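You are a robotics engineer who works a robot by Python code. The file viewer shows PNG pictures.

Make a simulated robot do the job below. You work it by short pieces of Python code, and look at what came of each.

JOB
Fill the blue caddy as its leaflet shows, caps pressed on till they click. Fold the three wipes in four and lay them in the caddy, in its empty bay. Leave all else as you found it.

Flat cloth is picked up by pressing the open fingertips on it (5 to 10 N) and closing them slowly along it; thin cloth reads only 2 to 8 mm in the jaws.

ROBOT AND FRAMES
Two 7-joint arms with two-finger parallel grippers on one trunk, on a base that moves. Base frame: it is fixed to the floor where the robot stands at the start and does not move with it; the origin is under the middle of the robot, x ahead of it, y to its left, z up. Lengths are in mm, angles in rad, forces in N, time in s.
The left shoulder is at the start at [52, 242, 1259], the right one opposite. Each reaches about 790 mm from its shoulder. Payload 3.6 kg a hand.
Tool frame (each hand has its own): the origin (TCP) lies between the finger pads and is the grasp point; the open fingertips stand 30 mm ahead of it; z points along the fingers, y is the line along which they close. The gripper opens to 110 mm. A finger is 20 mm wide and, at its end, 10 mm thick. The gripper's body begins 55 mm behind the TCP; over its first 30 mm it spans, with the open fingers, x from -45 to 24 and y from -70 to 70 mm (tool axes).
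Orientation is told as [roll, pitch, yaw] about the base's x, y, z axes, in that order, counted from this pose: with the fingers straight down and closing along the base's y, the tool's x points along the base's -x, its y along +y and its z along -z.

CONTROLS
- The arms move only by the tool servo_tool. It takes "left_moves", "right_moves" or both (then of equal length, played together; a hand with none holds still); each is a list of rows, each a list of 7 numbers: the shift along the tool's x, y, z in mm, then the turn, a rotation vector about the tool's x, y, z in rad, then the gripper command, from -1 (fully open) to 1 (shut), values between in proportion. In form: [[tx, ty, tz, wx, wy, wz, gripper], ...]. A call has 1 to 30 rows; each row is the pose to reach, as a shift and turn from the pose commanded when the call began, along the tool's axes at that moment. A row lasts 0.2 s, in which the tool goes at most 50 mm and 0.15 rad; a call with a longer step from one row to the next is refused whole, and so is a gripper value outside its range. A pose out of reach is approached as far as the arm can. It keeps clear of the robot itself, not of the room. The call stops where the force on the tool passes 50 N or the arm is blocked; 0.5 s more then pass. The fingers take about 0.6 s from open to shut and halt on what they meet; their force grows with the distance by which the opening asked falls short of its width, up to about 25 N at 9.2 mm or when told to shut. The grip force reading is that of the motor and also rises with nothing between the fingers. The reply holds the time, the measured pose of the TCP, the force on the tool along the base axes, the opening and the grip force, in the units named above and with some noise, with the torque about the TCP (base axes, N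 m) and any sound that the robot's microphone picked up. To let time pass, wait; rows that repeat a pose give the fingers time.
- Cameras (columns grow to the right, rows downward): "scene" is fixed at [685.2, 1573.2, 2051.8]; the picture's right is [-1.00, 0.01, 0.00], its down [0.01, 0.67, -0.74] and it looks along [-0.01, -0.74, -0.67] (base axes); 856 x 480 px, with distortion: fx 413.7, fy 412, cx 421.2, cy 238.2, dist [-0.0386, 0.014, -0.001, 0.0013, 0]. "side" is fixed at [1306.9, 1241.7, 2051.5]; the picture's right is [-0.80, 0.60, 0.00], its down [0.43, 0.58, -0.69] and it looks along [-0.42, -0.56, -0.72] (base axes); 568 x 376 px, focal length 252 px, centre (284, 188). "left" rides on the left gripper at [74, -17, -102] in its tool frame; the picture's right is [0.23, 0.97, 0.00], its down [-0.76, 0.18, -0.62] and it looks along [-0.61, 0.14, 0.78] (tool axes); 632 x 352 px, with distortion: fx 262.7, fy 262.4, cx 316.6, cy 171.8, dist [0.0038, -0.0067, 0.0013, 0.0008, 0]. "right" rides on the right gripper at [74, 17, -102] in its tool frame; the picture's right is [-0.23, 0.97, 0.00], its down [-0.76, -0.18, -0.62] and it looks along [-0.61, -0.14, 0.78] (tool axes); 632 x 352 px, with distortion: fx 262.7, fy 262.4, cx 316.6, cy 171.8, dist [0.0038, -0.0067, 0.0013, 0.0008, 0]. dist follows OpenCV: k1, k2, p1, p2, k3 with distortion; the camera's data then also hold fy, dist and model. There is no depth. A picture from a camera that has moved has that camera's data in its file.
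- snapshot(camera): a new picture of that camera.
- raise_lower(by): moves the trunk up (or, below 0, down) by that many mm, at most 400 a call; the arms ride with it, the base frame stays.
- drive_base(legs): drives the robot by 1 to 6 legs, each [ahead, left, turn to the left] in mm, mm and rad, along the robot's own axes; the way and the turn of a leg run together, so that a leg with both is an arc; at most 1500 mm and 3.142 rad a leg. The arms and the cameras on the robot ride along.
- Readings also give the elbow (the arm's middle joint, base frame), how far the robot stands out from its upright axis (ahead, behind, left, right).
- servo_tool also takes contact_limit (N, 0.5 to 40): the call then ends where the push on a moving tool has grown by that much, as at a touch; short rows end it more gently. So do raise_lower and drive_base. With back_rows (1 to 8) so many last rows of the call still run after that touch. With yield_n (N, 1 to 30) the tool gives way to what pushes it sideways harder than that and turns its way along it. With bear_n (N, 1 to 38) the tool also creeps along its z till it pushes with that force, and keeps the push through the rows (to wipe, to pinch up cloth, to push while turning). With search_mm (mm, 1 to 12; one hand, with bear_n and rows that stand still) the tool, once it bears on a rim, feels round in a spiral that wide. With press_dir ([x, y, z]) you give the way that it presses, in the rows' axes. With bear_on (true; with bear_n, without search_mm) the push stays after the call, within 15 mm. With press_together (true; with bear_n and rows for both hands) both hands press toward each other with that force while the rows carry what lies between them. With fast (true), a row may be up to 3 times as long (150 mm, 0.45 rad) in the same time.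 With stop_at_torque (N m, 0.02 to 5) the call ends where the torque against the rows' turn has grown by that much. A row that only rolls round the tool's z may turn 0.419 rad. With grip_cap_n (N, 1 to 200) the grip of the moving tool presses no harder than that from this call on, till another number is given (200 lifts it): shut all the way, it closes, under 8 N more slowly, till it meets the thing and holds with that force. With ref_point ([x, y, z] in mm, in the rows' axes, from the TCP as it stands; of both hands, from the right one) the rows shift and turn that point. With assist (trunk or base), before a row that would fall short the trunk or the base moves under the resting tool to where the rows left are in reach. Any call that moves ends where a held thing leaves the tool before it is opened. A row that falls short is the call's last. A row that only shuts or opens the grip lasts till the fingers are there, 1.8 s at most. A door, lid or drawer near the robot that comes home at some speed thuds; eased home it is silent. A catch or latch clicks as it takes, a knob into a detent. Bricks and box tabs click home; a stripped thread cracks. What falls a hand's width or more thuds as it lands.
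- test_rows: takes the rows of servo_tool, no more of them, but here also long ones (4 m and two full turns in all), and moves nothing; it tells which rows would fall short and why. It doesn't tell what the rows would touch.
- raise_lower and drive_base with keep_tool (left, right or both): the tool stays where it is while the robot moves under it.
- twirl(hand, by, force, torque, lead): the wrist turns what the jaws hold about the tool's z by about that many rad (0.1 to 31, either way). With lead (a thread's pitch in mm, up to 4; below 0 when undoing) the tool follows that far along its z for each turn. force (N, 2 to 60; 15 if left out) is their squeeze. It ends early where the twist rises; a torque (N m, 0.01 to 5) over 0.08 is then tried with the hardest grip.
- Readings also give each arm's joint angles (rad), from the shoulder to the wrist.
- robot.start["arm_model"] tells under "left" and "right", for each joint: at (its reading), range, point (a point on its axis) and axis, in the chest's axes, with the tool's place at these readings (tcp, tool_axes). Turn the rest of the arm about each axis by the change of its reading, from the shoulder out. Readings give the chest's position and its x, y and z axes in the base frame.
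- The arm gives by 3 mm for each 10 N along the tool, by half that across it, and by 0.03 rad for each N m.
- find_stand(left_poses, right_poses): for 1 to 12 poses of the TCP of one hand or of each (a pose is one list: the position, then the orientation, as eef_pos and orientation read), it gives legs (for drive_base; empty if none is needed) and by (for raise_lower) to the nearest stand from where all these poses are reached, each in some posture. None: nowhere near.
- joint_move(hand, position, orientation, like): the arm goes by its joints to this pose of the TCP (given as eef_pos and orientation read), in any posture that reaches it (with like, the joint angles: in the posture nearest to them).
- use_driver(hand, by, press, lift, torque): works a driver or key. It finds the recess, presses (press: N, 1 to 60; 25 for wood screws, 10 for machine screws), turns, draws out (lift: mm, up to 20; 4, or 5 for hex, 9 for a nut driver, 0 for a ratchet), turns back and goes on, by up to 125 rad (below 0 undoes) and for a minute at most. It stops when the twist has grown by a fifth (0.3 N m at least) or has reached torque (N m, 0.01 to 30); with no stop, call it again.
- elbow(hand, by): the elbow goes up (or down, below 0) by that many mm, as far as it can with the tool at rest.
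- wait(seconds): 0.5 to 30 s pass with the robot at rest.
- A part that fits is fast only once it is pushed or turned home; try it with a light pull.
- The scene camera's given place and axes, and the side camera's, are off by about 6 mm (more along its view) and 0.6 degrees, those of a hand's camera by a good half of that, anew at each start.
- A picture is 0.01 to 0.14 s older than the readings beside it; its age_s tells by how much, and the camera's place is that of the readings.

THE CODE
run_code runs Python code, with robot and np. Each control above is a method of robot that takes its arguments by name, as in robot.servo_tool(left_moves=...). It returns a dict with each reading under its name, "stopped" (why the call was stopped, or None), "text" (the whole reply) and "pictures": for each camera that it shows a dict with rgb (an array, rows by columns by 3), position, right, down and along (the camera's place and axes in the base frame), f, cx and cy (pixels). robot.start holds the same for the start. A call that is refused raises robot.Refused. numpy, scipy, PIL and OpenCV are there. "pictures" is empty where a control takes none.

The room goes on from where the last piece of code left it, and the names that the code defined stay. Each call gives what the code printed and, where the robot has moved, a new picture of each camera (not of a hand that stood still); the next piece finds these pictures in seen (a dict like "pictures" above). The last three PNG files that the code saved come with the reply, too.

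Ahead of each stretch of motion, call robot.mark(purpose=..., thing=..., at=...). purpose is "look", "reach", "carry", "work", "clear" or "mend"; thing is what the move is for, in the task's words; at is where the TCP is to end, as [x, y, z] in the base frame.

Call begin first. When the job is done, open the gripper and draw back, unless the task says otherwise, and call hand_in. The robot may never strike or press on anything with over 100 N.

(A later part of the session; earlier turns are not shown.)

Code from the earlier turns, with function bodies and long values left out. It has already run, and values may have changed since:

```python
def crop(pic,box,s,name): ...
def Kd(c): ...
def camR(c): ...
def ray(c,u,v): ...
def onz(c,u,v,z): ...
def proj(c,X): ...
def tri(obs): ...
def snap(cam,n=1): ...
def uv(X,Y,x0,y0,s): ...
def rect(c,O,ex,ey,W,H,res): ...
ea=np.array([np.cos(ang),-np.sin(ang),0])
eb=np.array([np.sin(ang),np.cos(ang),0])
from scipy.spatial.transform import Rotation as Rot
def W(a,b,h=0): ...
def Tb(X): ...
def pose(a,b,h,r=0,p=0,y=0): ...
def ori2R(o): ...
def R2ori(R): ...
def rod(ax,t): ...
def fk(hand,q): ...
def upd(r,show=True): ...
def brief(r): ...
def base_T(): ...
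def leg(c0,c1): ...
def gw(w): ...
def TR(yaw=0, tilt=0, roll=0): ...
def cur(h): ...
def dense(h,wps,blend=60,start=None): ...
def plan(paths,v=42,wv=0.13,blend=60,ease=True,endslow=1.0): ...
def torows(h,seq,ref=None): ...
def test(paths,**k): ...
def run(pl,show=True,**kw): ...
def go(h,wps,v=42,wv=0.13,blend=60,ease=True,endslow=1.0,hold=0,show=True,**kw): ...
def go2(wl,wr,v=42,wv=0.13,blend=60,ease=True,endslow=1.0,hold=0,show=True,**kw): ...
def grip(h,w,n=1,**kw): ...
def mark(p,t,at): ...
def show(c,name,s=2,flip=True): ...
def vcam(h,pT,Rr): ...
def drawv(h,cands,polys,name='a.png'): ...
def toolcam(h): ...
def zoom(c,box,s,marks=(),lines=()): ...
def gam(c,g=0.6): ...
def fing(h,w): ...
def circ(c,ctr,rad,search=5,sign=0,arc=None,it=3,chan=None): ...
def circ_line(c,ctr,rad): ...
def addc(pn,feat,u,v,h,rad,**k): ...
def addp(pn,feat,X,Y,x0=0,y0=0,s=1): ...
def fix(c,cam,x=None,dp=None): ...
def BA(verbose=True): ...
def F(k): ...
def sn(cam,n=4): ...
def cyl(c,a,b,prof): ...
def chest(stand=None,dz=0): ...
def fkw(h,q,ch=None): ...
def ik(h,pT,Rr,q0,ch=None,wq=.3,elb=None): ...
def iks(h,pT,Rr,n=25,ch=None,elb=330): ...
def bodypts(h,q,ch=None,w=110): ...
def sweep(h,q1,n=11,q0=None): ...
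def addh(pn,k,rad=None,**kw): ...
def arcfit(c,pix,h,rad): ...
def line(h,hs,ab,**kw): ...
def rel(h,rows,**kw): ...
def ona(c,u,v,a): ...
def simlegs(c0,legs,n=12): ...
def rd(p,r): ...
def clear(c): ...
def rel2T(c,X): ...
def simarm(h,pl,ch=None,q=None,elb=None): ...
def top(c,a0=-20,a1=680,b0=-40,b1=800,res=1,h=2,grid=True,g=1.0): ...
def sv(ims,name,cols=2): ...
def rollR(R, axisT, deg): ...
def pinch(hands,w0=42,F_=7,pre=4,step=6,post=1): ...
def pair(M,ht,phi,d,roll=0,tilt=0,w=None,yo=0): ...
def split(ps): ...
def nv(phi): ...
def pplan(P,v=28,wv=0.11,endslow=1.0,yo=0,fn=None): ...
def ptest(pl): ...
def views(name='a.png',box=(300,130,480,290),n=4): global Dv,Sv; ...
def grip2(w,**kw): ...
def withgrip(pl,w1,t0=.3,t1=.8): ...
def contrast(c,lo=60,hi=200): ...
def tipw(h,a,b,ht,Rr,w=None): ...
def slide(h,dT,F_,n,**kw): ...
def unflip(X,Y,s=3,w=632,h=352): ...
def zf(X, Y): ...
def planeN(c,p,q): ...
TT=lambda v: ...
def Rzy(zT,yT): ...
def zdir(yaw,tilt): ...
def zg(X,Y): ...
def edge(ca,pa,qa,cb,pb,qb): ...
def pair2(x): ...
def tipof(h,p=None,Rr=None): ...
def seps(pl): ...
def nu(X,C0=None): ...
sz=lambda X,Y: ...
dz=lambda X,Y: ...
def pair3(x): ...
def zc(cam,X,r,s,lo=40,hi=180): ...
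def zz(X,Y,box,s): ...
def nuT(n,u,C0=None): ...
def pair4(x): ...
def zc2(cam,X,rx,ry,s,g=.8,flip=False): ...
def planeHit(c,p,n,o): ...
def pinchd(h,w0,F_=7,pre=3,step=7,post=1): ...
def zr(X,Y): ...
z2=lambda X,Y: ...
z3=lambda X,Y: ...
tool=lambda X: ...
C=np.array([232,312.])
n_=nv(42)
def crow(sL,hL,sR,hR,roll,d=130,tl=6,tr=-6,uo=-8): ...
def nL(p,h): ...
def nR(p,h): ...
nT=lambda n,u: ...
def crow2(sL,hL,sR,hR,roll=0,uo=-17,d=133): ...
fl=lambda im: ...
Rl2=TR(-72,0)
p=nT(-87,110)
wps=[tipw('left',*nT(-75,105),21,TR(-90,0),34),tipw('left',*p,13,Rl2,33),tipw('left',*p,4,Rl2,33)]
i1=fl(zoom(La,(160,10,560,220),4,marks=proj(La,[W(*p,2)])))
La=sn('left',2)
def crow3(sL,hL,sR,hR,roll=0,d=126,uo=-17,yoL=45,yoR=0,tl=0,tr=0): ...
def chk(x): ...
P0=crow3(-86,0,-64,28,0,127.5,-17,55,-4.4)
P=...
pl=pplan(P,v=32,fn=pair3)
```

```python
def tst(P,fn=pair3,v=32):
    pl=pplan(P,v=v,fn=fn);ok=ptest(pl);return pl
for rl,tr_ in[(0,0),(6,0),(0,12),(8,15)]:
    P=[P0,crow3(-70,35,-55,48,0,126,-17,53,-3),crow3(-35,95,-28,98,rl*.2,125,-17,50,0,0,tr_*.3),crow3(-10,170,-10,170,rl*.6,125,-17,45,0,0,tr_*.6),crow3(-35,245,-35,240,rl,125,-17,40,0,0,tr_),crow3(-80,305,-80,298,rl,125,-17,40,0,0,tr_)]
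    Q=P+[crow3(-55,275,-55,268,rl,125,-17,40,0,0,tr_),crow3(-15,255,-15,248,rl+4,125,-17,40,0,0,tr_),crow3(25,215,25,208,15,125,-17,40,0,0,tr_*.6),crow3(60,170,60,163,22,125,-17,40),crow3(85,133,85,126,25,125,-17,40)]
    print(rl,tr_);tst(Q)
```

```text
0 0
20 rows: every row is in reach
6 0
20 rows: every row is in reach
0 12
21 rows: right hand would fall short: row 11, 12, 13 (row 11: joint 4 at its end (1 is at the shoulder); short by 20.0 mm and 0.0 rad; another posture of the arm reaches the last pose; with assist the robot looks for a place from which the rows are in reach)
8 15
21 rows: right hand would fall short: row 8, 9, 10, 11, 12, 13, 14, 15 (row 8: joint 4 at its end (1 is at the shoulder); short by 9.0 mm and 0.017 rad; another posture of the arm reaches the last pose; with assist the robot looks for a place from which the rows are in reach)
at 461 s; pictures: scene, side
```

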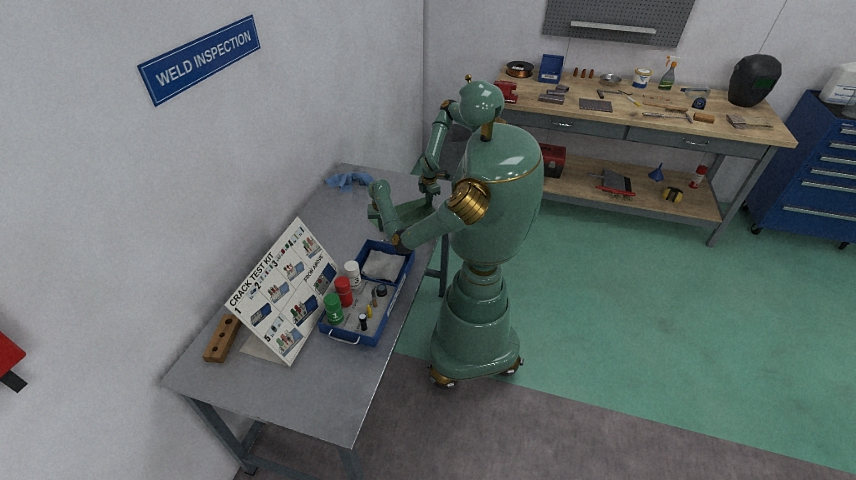

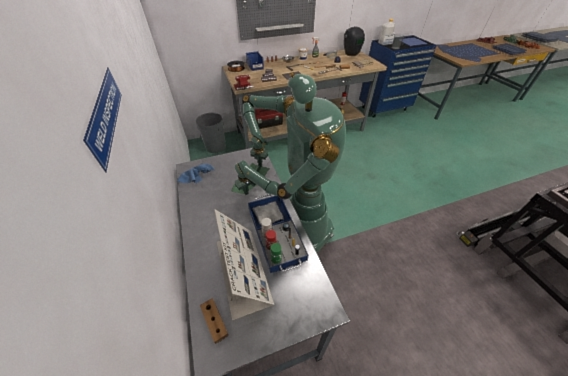

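```python
rl=2
P=[P0,crow3(-70,35,-55,48,0,126,-17,53,-3),crow3(-35,95,-28,98,0,125,-17,50),crow3(-15,170,-15,170,1,125,-17,45),crow3(-40,245,-40,240,rl,125,-17,40),crow3(-92,305,-92,298,rl,125,-17,40)]
pl=pplan(P,v=32,fn=pair3)
if ptest(pl):
    mark('mend','green wipe',(*nT(-92,108),335))
    r=run(pl);Pcur=P[-1]
    La=sn('left');Ra=sn('right')
    sv([fl(zoom(La,(0,0,632,352),2)),fl(zoom(Ra,(0,0,632,352),2))],'b.png',1)
    views('a.png',(320,110,500,290))
```

```text
13 rows: every row is in reach
t=464.3 stopped=None
 left: T[235.6 452.6 334.9] o[ 0.028 -0.016 -1.6  ] F[0.1 0.3 0.1] w=2.1 g=24.7 el[153. 721. 435.] q[ 1.7   0.2  -1.26  1.58  2.48 -2.38  0.68]
 right: T[ 68.3 267.7 332.2] o[-0.035  0.     0.84 ] F[ 0.4 -0.8  0. ] w=2.1 g=23.6 el[ 10. -10. 566.] q[ 2.43  0.83 -1.9   2.46  2.57 -1.66  1.14]
  | left joints allow a turn about the tool's z of: [4.014, -3.142]
  | right joints allow a turn about the tool's z of: [2.269, -4.712]
at 467 s; pictures: scene, right, left, side, b.png, a.png
```

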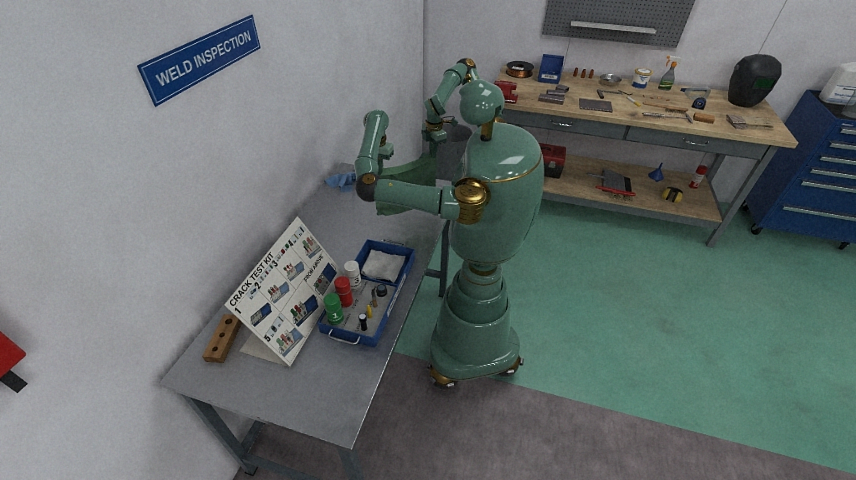

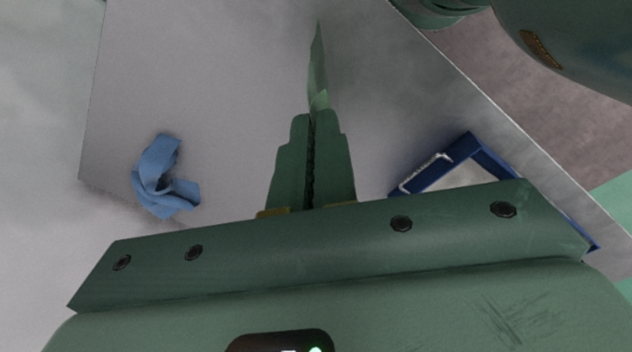

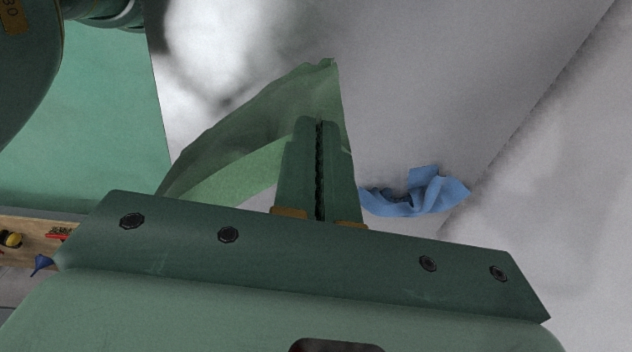

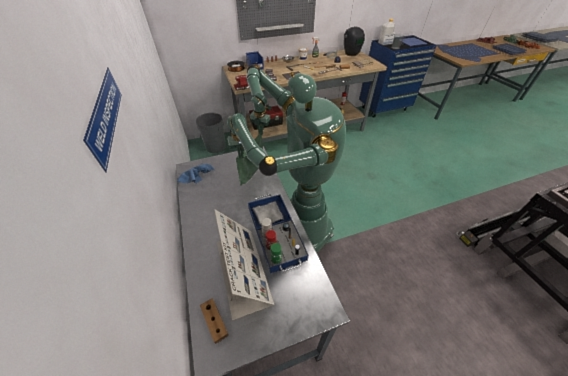

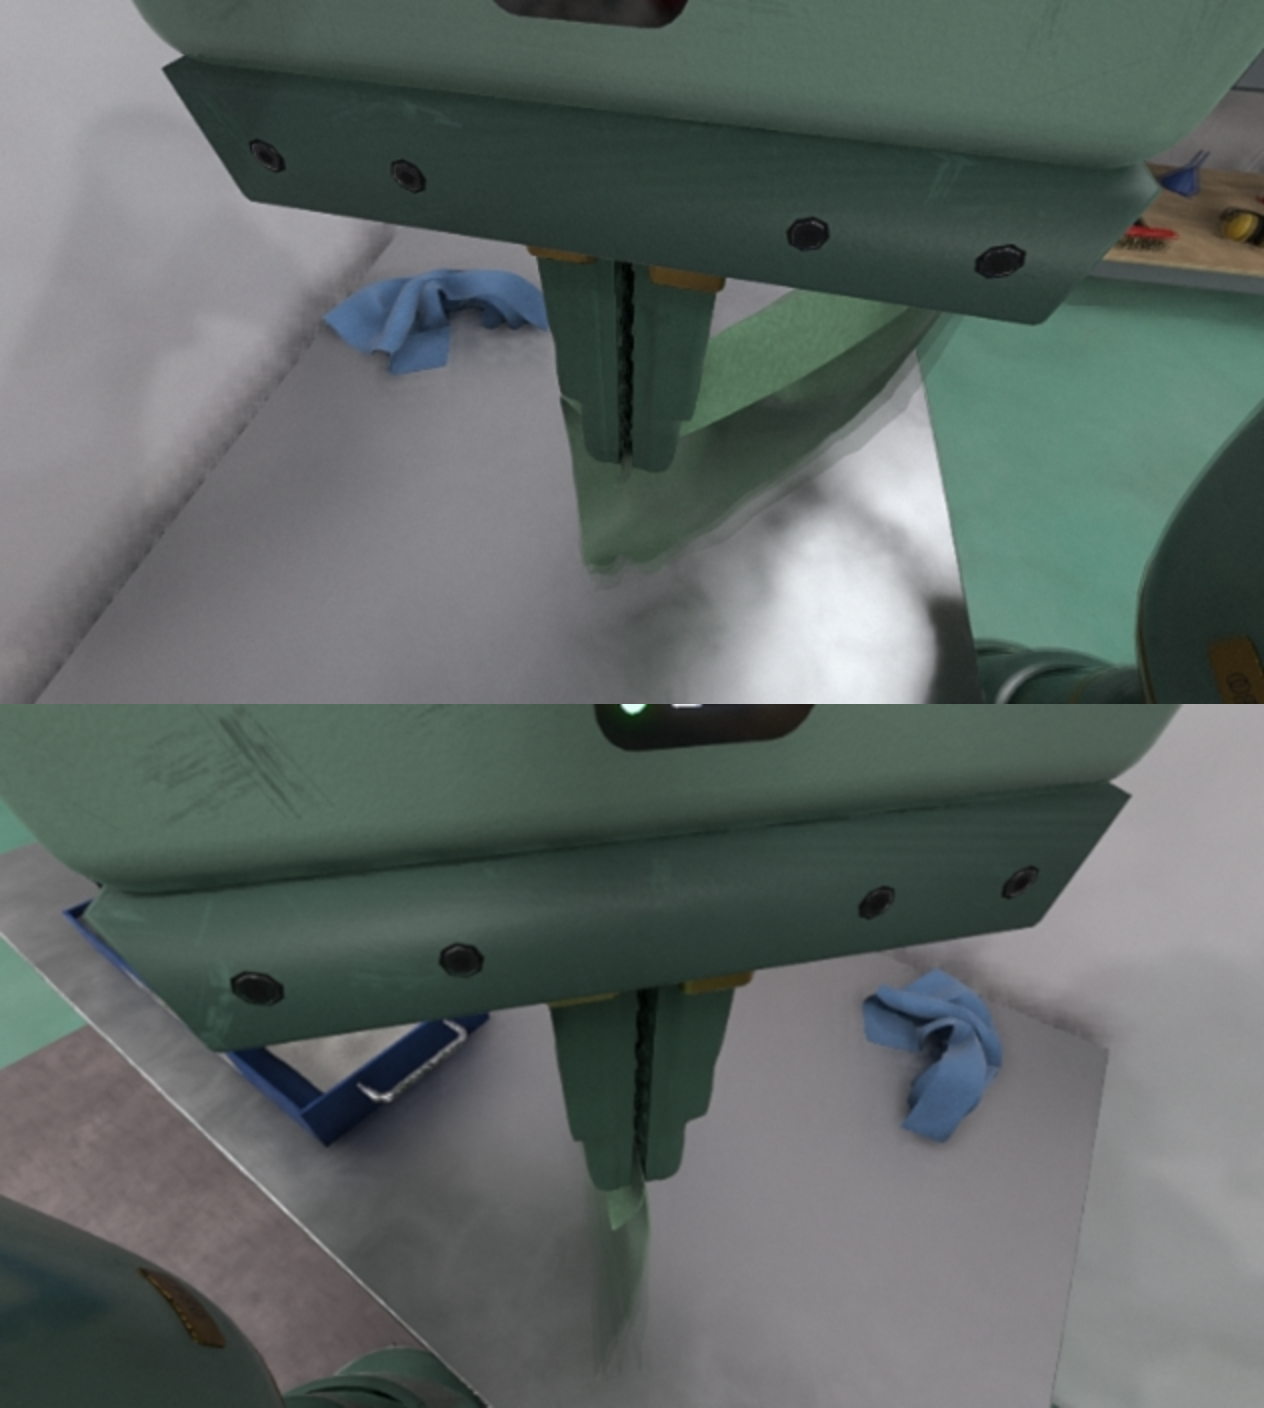

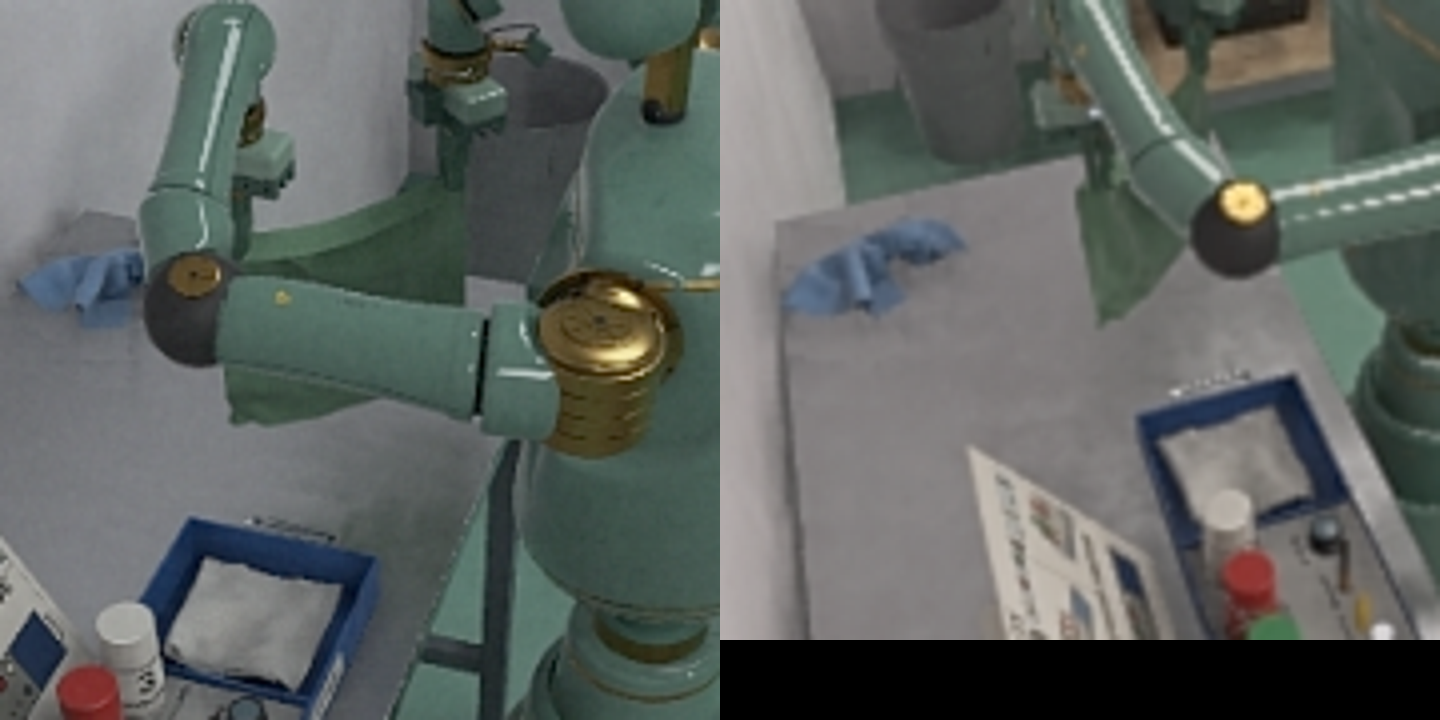

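```python
La=sn('left',1);Ra=sn('right',1);Sv=sn('scene',3);Dv=sn('side',3)
sv([fl(zoom(gam(La,.7),(140,30,400,220),5))],'b.png',1)
sv([zoom(gam(Sv,.7),(365,140,445,225),10),zoom(gam(Dv,.7),(225,130,275,195),13)],'a.png')
print(robot.start.keys() if 0 else '')
```

```text
at 467 s; pictures: b.png, a.png
```

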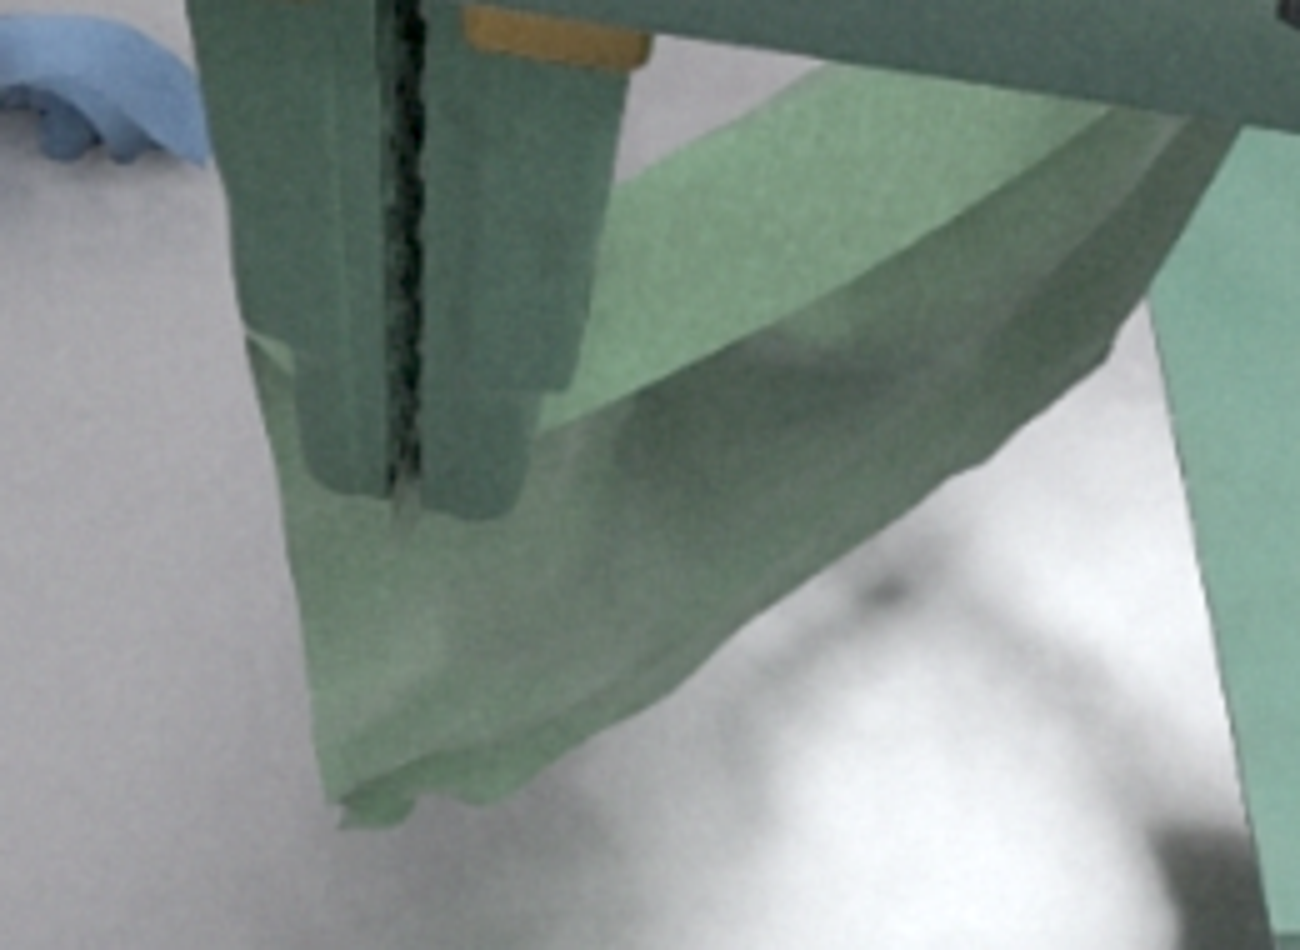

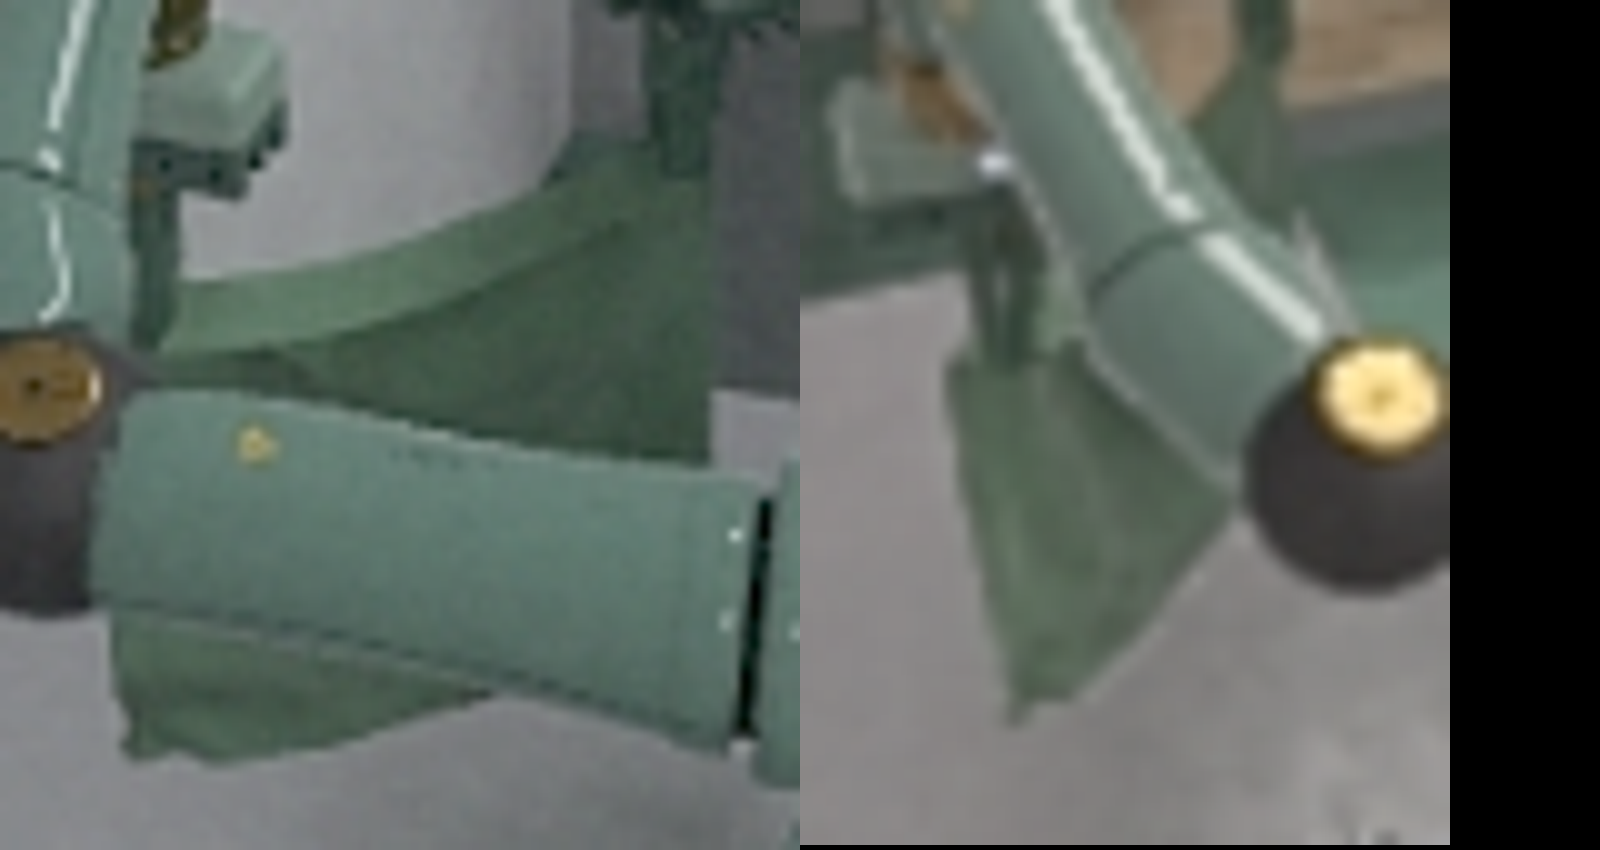

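```python
bb=(140,30,400,220)
X,e=tri([(La,*zz(340,828,bb,5)),(Sv,365+12.5-.5,140+75.5-.5),(Dv,225+215/13-.5,130+720/13-.5)]);print(nu(Tb(X)),e)
# hanging plane n=-92
def hitn(c,u,v,s):
    o,r=ray(c,u,v);oT=Tb(o);rT=np.array([r@ea,r@eb,r[2]])
    t=(s-(oT[:2]-C)@n_)/(rT[:2]@n_);return nu(oT+t*rT)
for p in [(340,828),(410,812),(485,803),(670,692),(985,460),(1108,355),(1240,125)]:
    print(p,hitn(La,*zz(*p,bb,5),-92),hitn(La,*zz(*p,bb,5),-105))
for p in [(125,755),(220,762),(490,692),(712,400),(712,180)]:
    print(p,hitn(Sv,365+p[0]/10-.5,140+p[1]/10-.5,-92))
La2=sn('left',4)
sv([fl(zoom(contrast(La2,40,170),(270,40,360,100),14))],'b.png',1)
sv([fl(zoom(gam(Ra,.7),(260,0,380,130),7))],'a.png',1)
```

```text
[-59. 114.  75.] [1.0095219881039457, 2.0949338158474986, 1.2007024907580004]
(340, 828) [-92. 126. 199.] [-105.  132.  247.]
(410, 812) [-92. 112. 178.] [-105.  120.  231.]
(485, 803) [-92.  93. 145.] [-105.  106.  204.]
(670, 692) [-92.  34. 112.] [-105.   58.  178.]
(985, 460) [ -92. -105.   79.] [-105.  -52.  152.]
(1108, 355) [ -92. -167.   81.] [-105. -101.  153.]
(1240, 125) [ -92. -145.  199.] [-105.  -83.  247.]
(125, 755) [-92. 130. 103.]
(220, 762) [-92.  87.  81.]
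(490, 692) [-92. -47.  65.]
(712, 400) [ -92. -160.  180.]
(712, 180) [ -92. -156.  292.]
at 467 s; pictures: b.png, a.png
```

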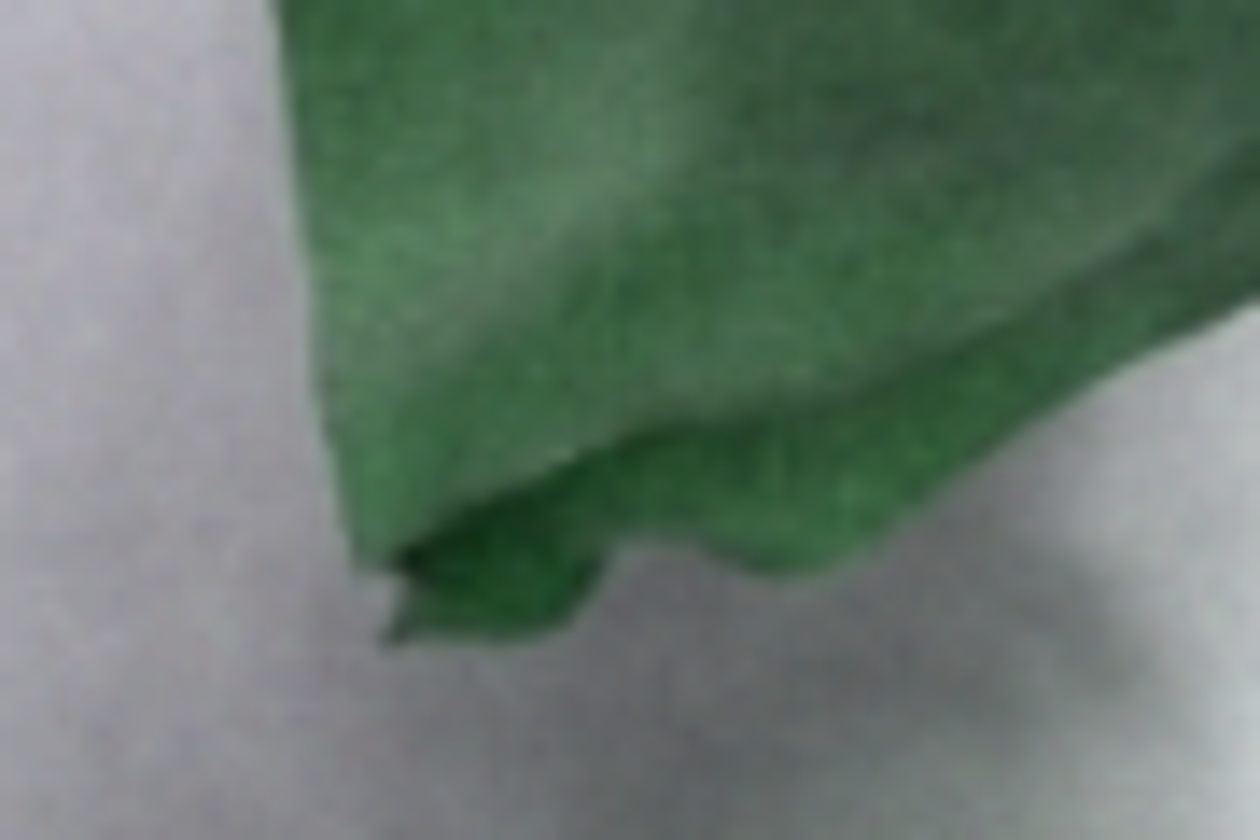

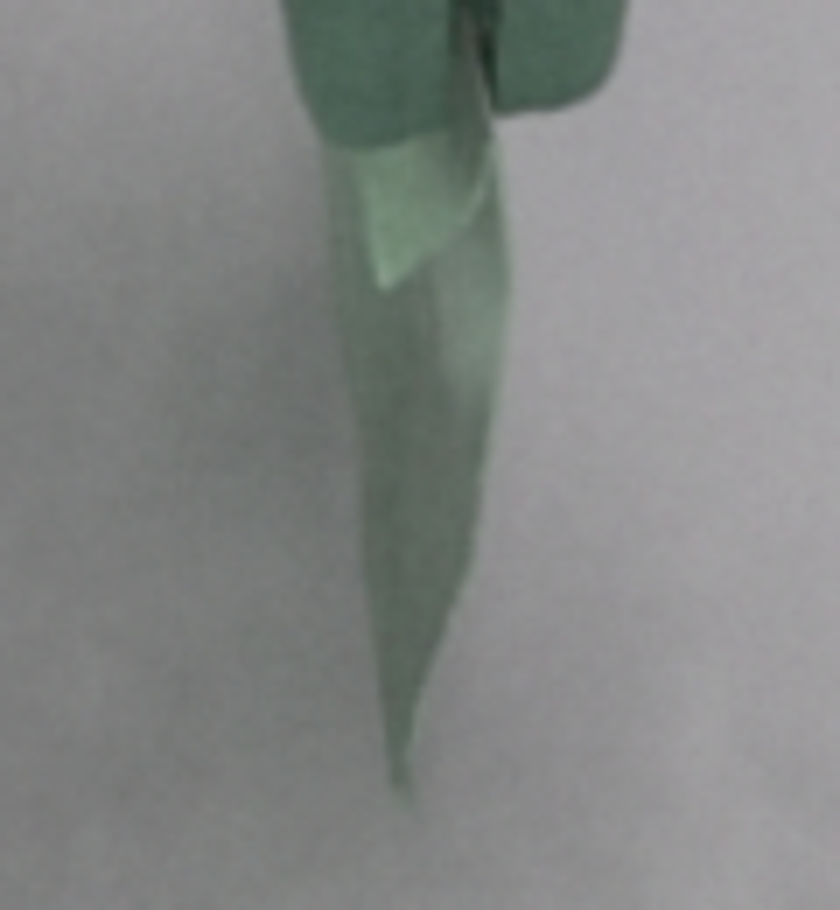

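```python
def row(Ma,Mb,ht,phi,d,roll=0,yoL=0,yoR=0,tl=0,tr=0,dh=0): return [Ma,Mb,ht,phi,d,roll,tl,tr,yoL,yoR,dh]
P=[Pcur,row(270,335,298,27,127,14,35,0,0,0,2),row(385,305,280,13,128,26,30,0,0,0,-4),row(400,302,268,12,128,28,30,0,0,0,-6)]
P2=[P[-1],row(365,309,247,12,128,25,30,0,0,0,-6),row(318,319,222,12,128,20,30,0,0,0,-6),row(250,334,160,12,128,12,30,0,0,0,-5),row(175,349,84,12,128,5,30,0,0,0,-3),row(122,361,30,12,128,0,30),row(97,366,11,12,128,0,30)]
pl=pplan(P+P2[1:],v=30,fn=pair3);ptest(pl);print(seps(pl))
```

```text
26 rows: every row is in reach
[250. 251. 252. 253. 254. 254. 255. 255. 256. 256. 256. 256. 256. 256.
 256. 256. 256. 256. 256. 256. 256. 256. 256. 256. 256. 256.]
at 467 s; pictures: scene, side
```

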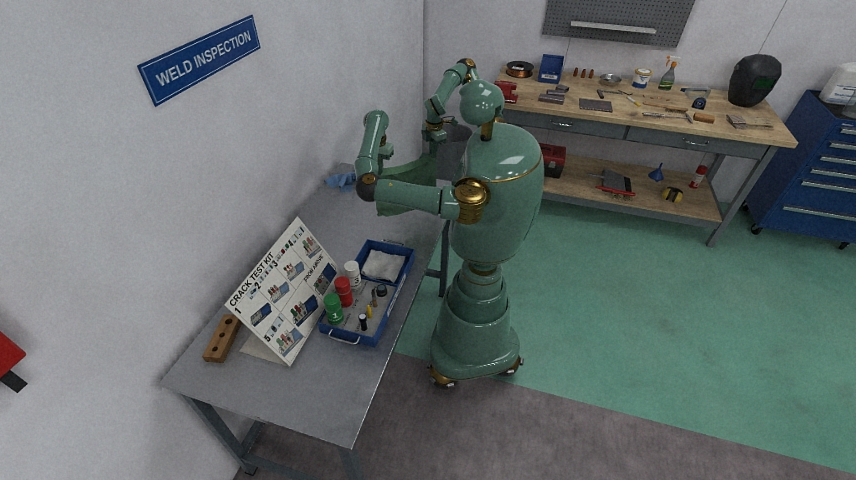

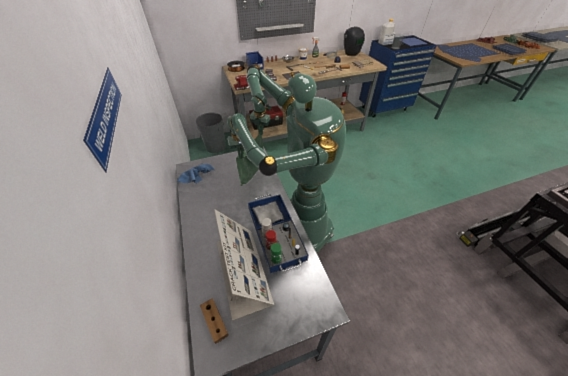

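```python
mark('work','green wipe',(124,491,41))
r=run(pplan(P,v=28,fn=pair3,endslow=1.6),False)
Sv1=sn('scene',1)
r=run(pplan(P2,v=24,fn=pair3));Pcur=P2[-1]
La=sn('left');Ra=sn('right')
sv([fl(zoom(La,(0,0,632,352),2)),fl(zoom(Ra,(0,0,632,352),2))],'b.png',1)
views('a.png')
sv([top(Sv,0,560,100,620,.7,g=.8),top(Dv,0,560,100,620,.7,g=.8)],'c.png')
```

```text
t=475.0 stopped=None
 left: T[122.5 491.4  44.5] o[-0.006  0.005 -1.254] F[0.4 0.1 0.1] w=2.1 g=25.1 el[ 73. 776. 217.] q[ 0.94  0.38 -1.4   1.95  1.63 -2.1   0.94]
 right: T[ 70.8 239.1  44.9] o[0.    0.003 1.366] F[ 0.4 -0.4  0.4] w=2.1 g=23.1 el[ 47. -24. 353.] q[ 1.46  0.89 -2.08  2.33  1.4  -1.43  0.62]
  | left joints allow a turn about the tool's z of: [3.84, -2.094]
  | right joints allow a turn about the tool's z of: [2.269, -3.665]
at 475 s; pictures: scene, right, left, side, b.png, a.png, c.png
```

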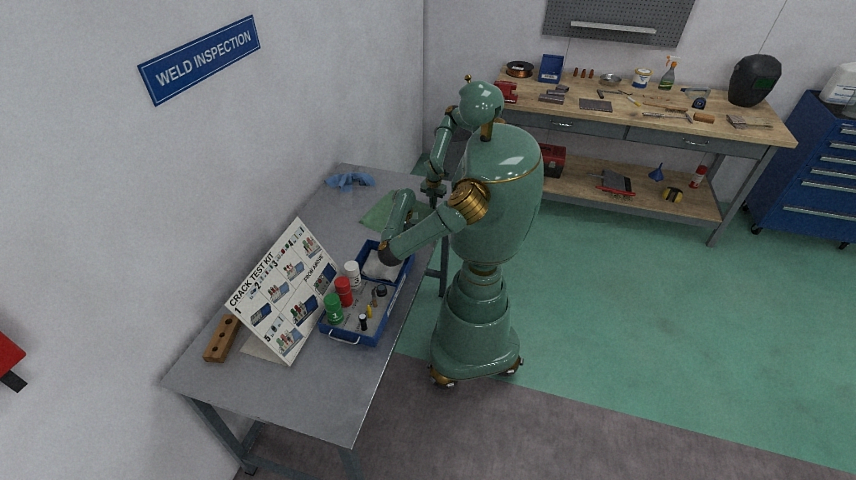

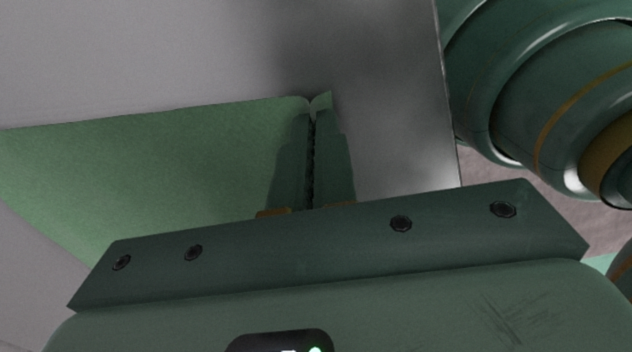

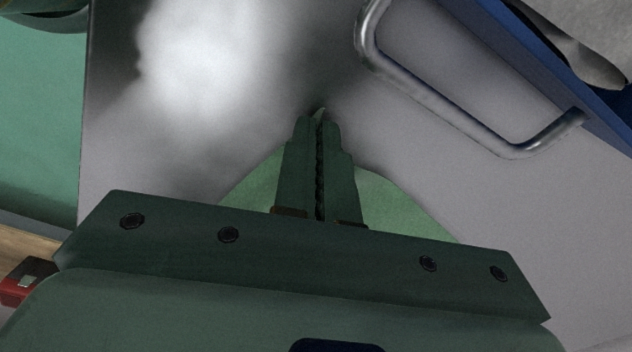

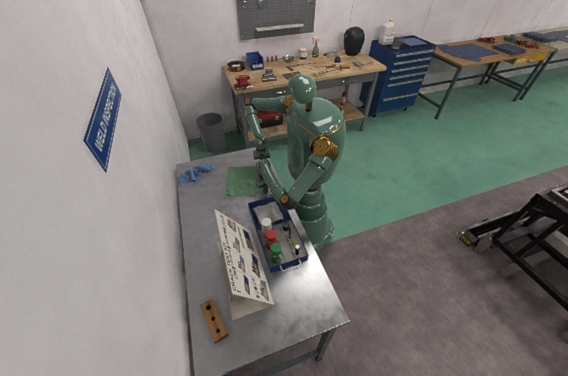

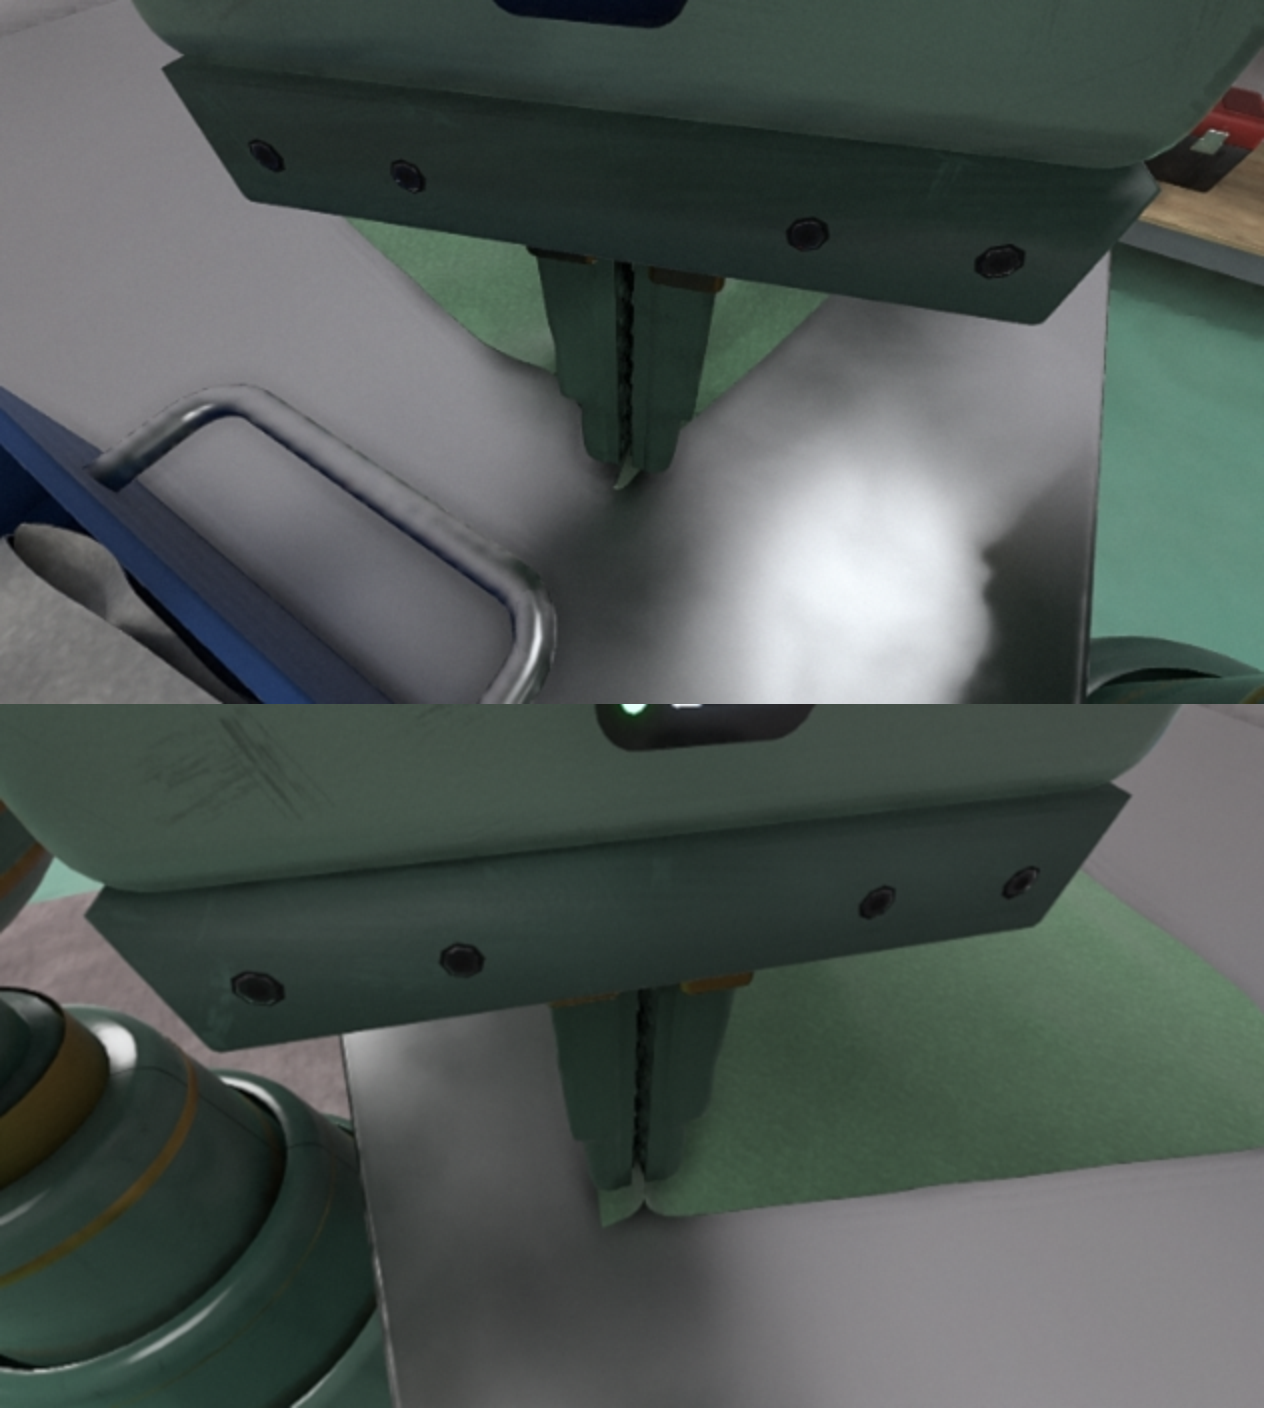

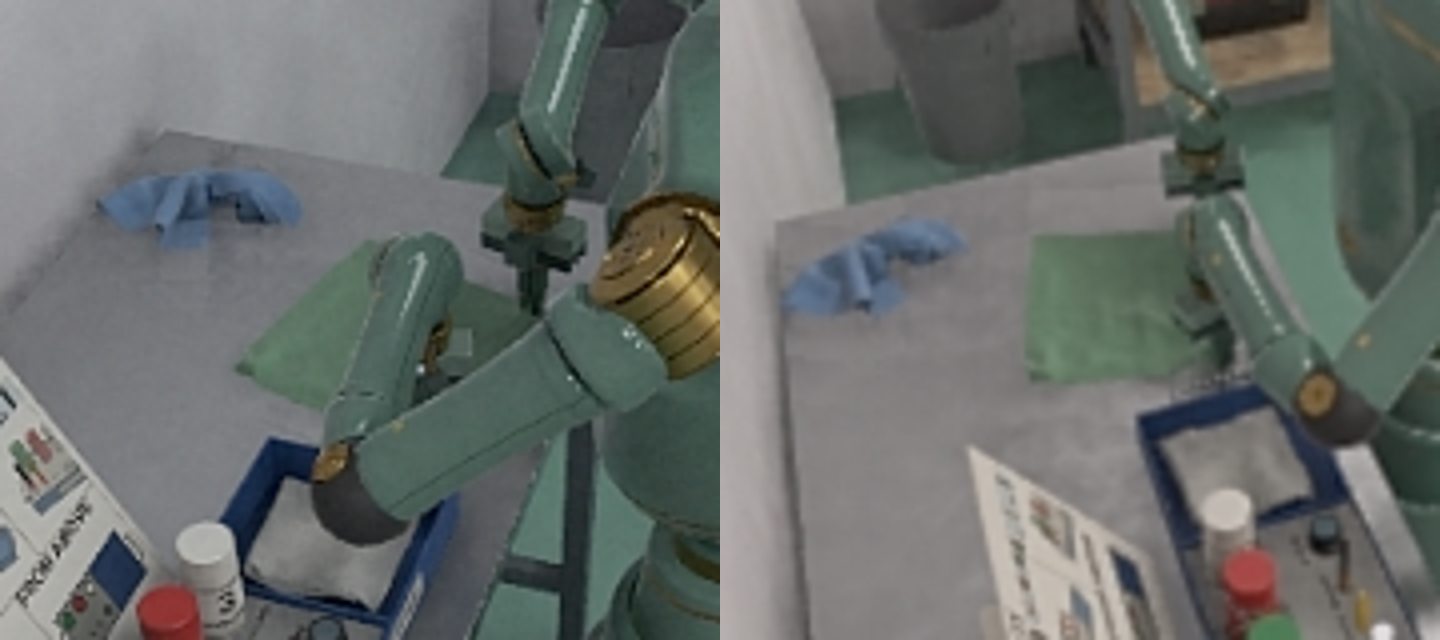

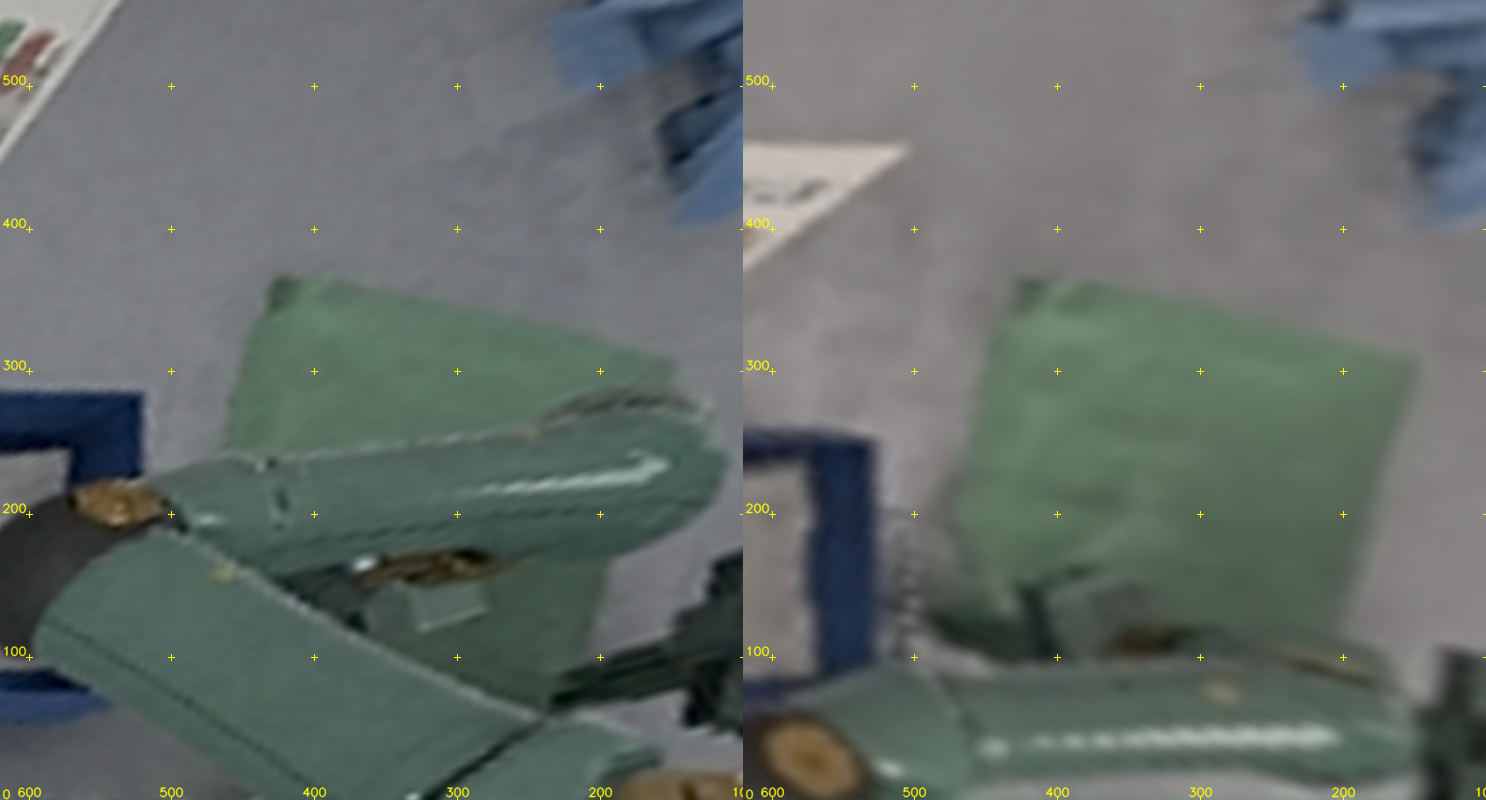

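```python
mark('reach','green wipe',(240,452,75))
grip2(18)
P=[Pcur,row(92,367,32,12,128,0,28),row(130,354,62,13,128,0,15),row(208,329,50,15,126,0,0)]
pl=withgrip(pplan(P,v=32,fn=pair3),42,.35,.9)
r=run(pl);Pcur=P[-1]
La=sn('left');Ra=sn('right')
sv([fl(zoom(La,(0,0,632,352),3))],'b.png',1);sv([fl(zoom(Ra,(0,0,632,352),3))],'c.png',1)
```

```text
t=476.0 stopped=None
 left: T[122.8 491.2  45.1] o[-0.006  0.005 -1.254] F[0.7 0.1 0. ] w=18.1 g=0.1 el[ 73. 776. 217.] q[ 0.95  0.38 -1.4   1.95  1.64 -2.1   0.94]
 right: T[ 71.  239.   44.5] o[0.    0.003 1.366] F[ 0.3 -0.5  0.3] w=18.1 g=0.1 el[ 47. -24. 353.] q[ 1.45  0.89 -2.08  2.33  1.4  -1.43  0.62]
  | left joints allow a turn about the tool's z of: [3.84, -2.094]
  | right joints allow a turn about the tool's z of: [2.269, -3.665]
t=478.1 stopped=None
 left: T[239.9 450.6  82.9] o[ 0.002  0.003 -1.837] F[ 0.2  0.6 -0.1] w=40.7 g=0.1 el[107. 706. 242.] q[ 1.06  0.15 -1.21  1.48  1.7  -2.16  0.09]
 right: T[175.1 207.   84.6] o[-0.002 -0.005  1.307] F[ 0.1 -0.8  0.6] w=40.3 g=0.1 el[ 47. -29. 385.] q[ 1.6   0.92 -1.96  2.06  1.72 -1.42  0.28]
  | left joints allow a turn about the tool's z of: [2.967, -2.967]
  | right joints allow a turn about the tool's z of: [2.793, -3.316]
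at 478 s; pictures: scene, right, left, side, b.png, c.png
```

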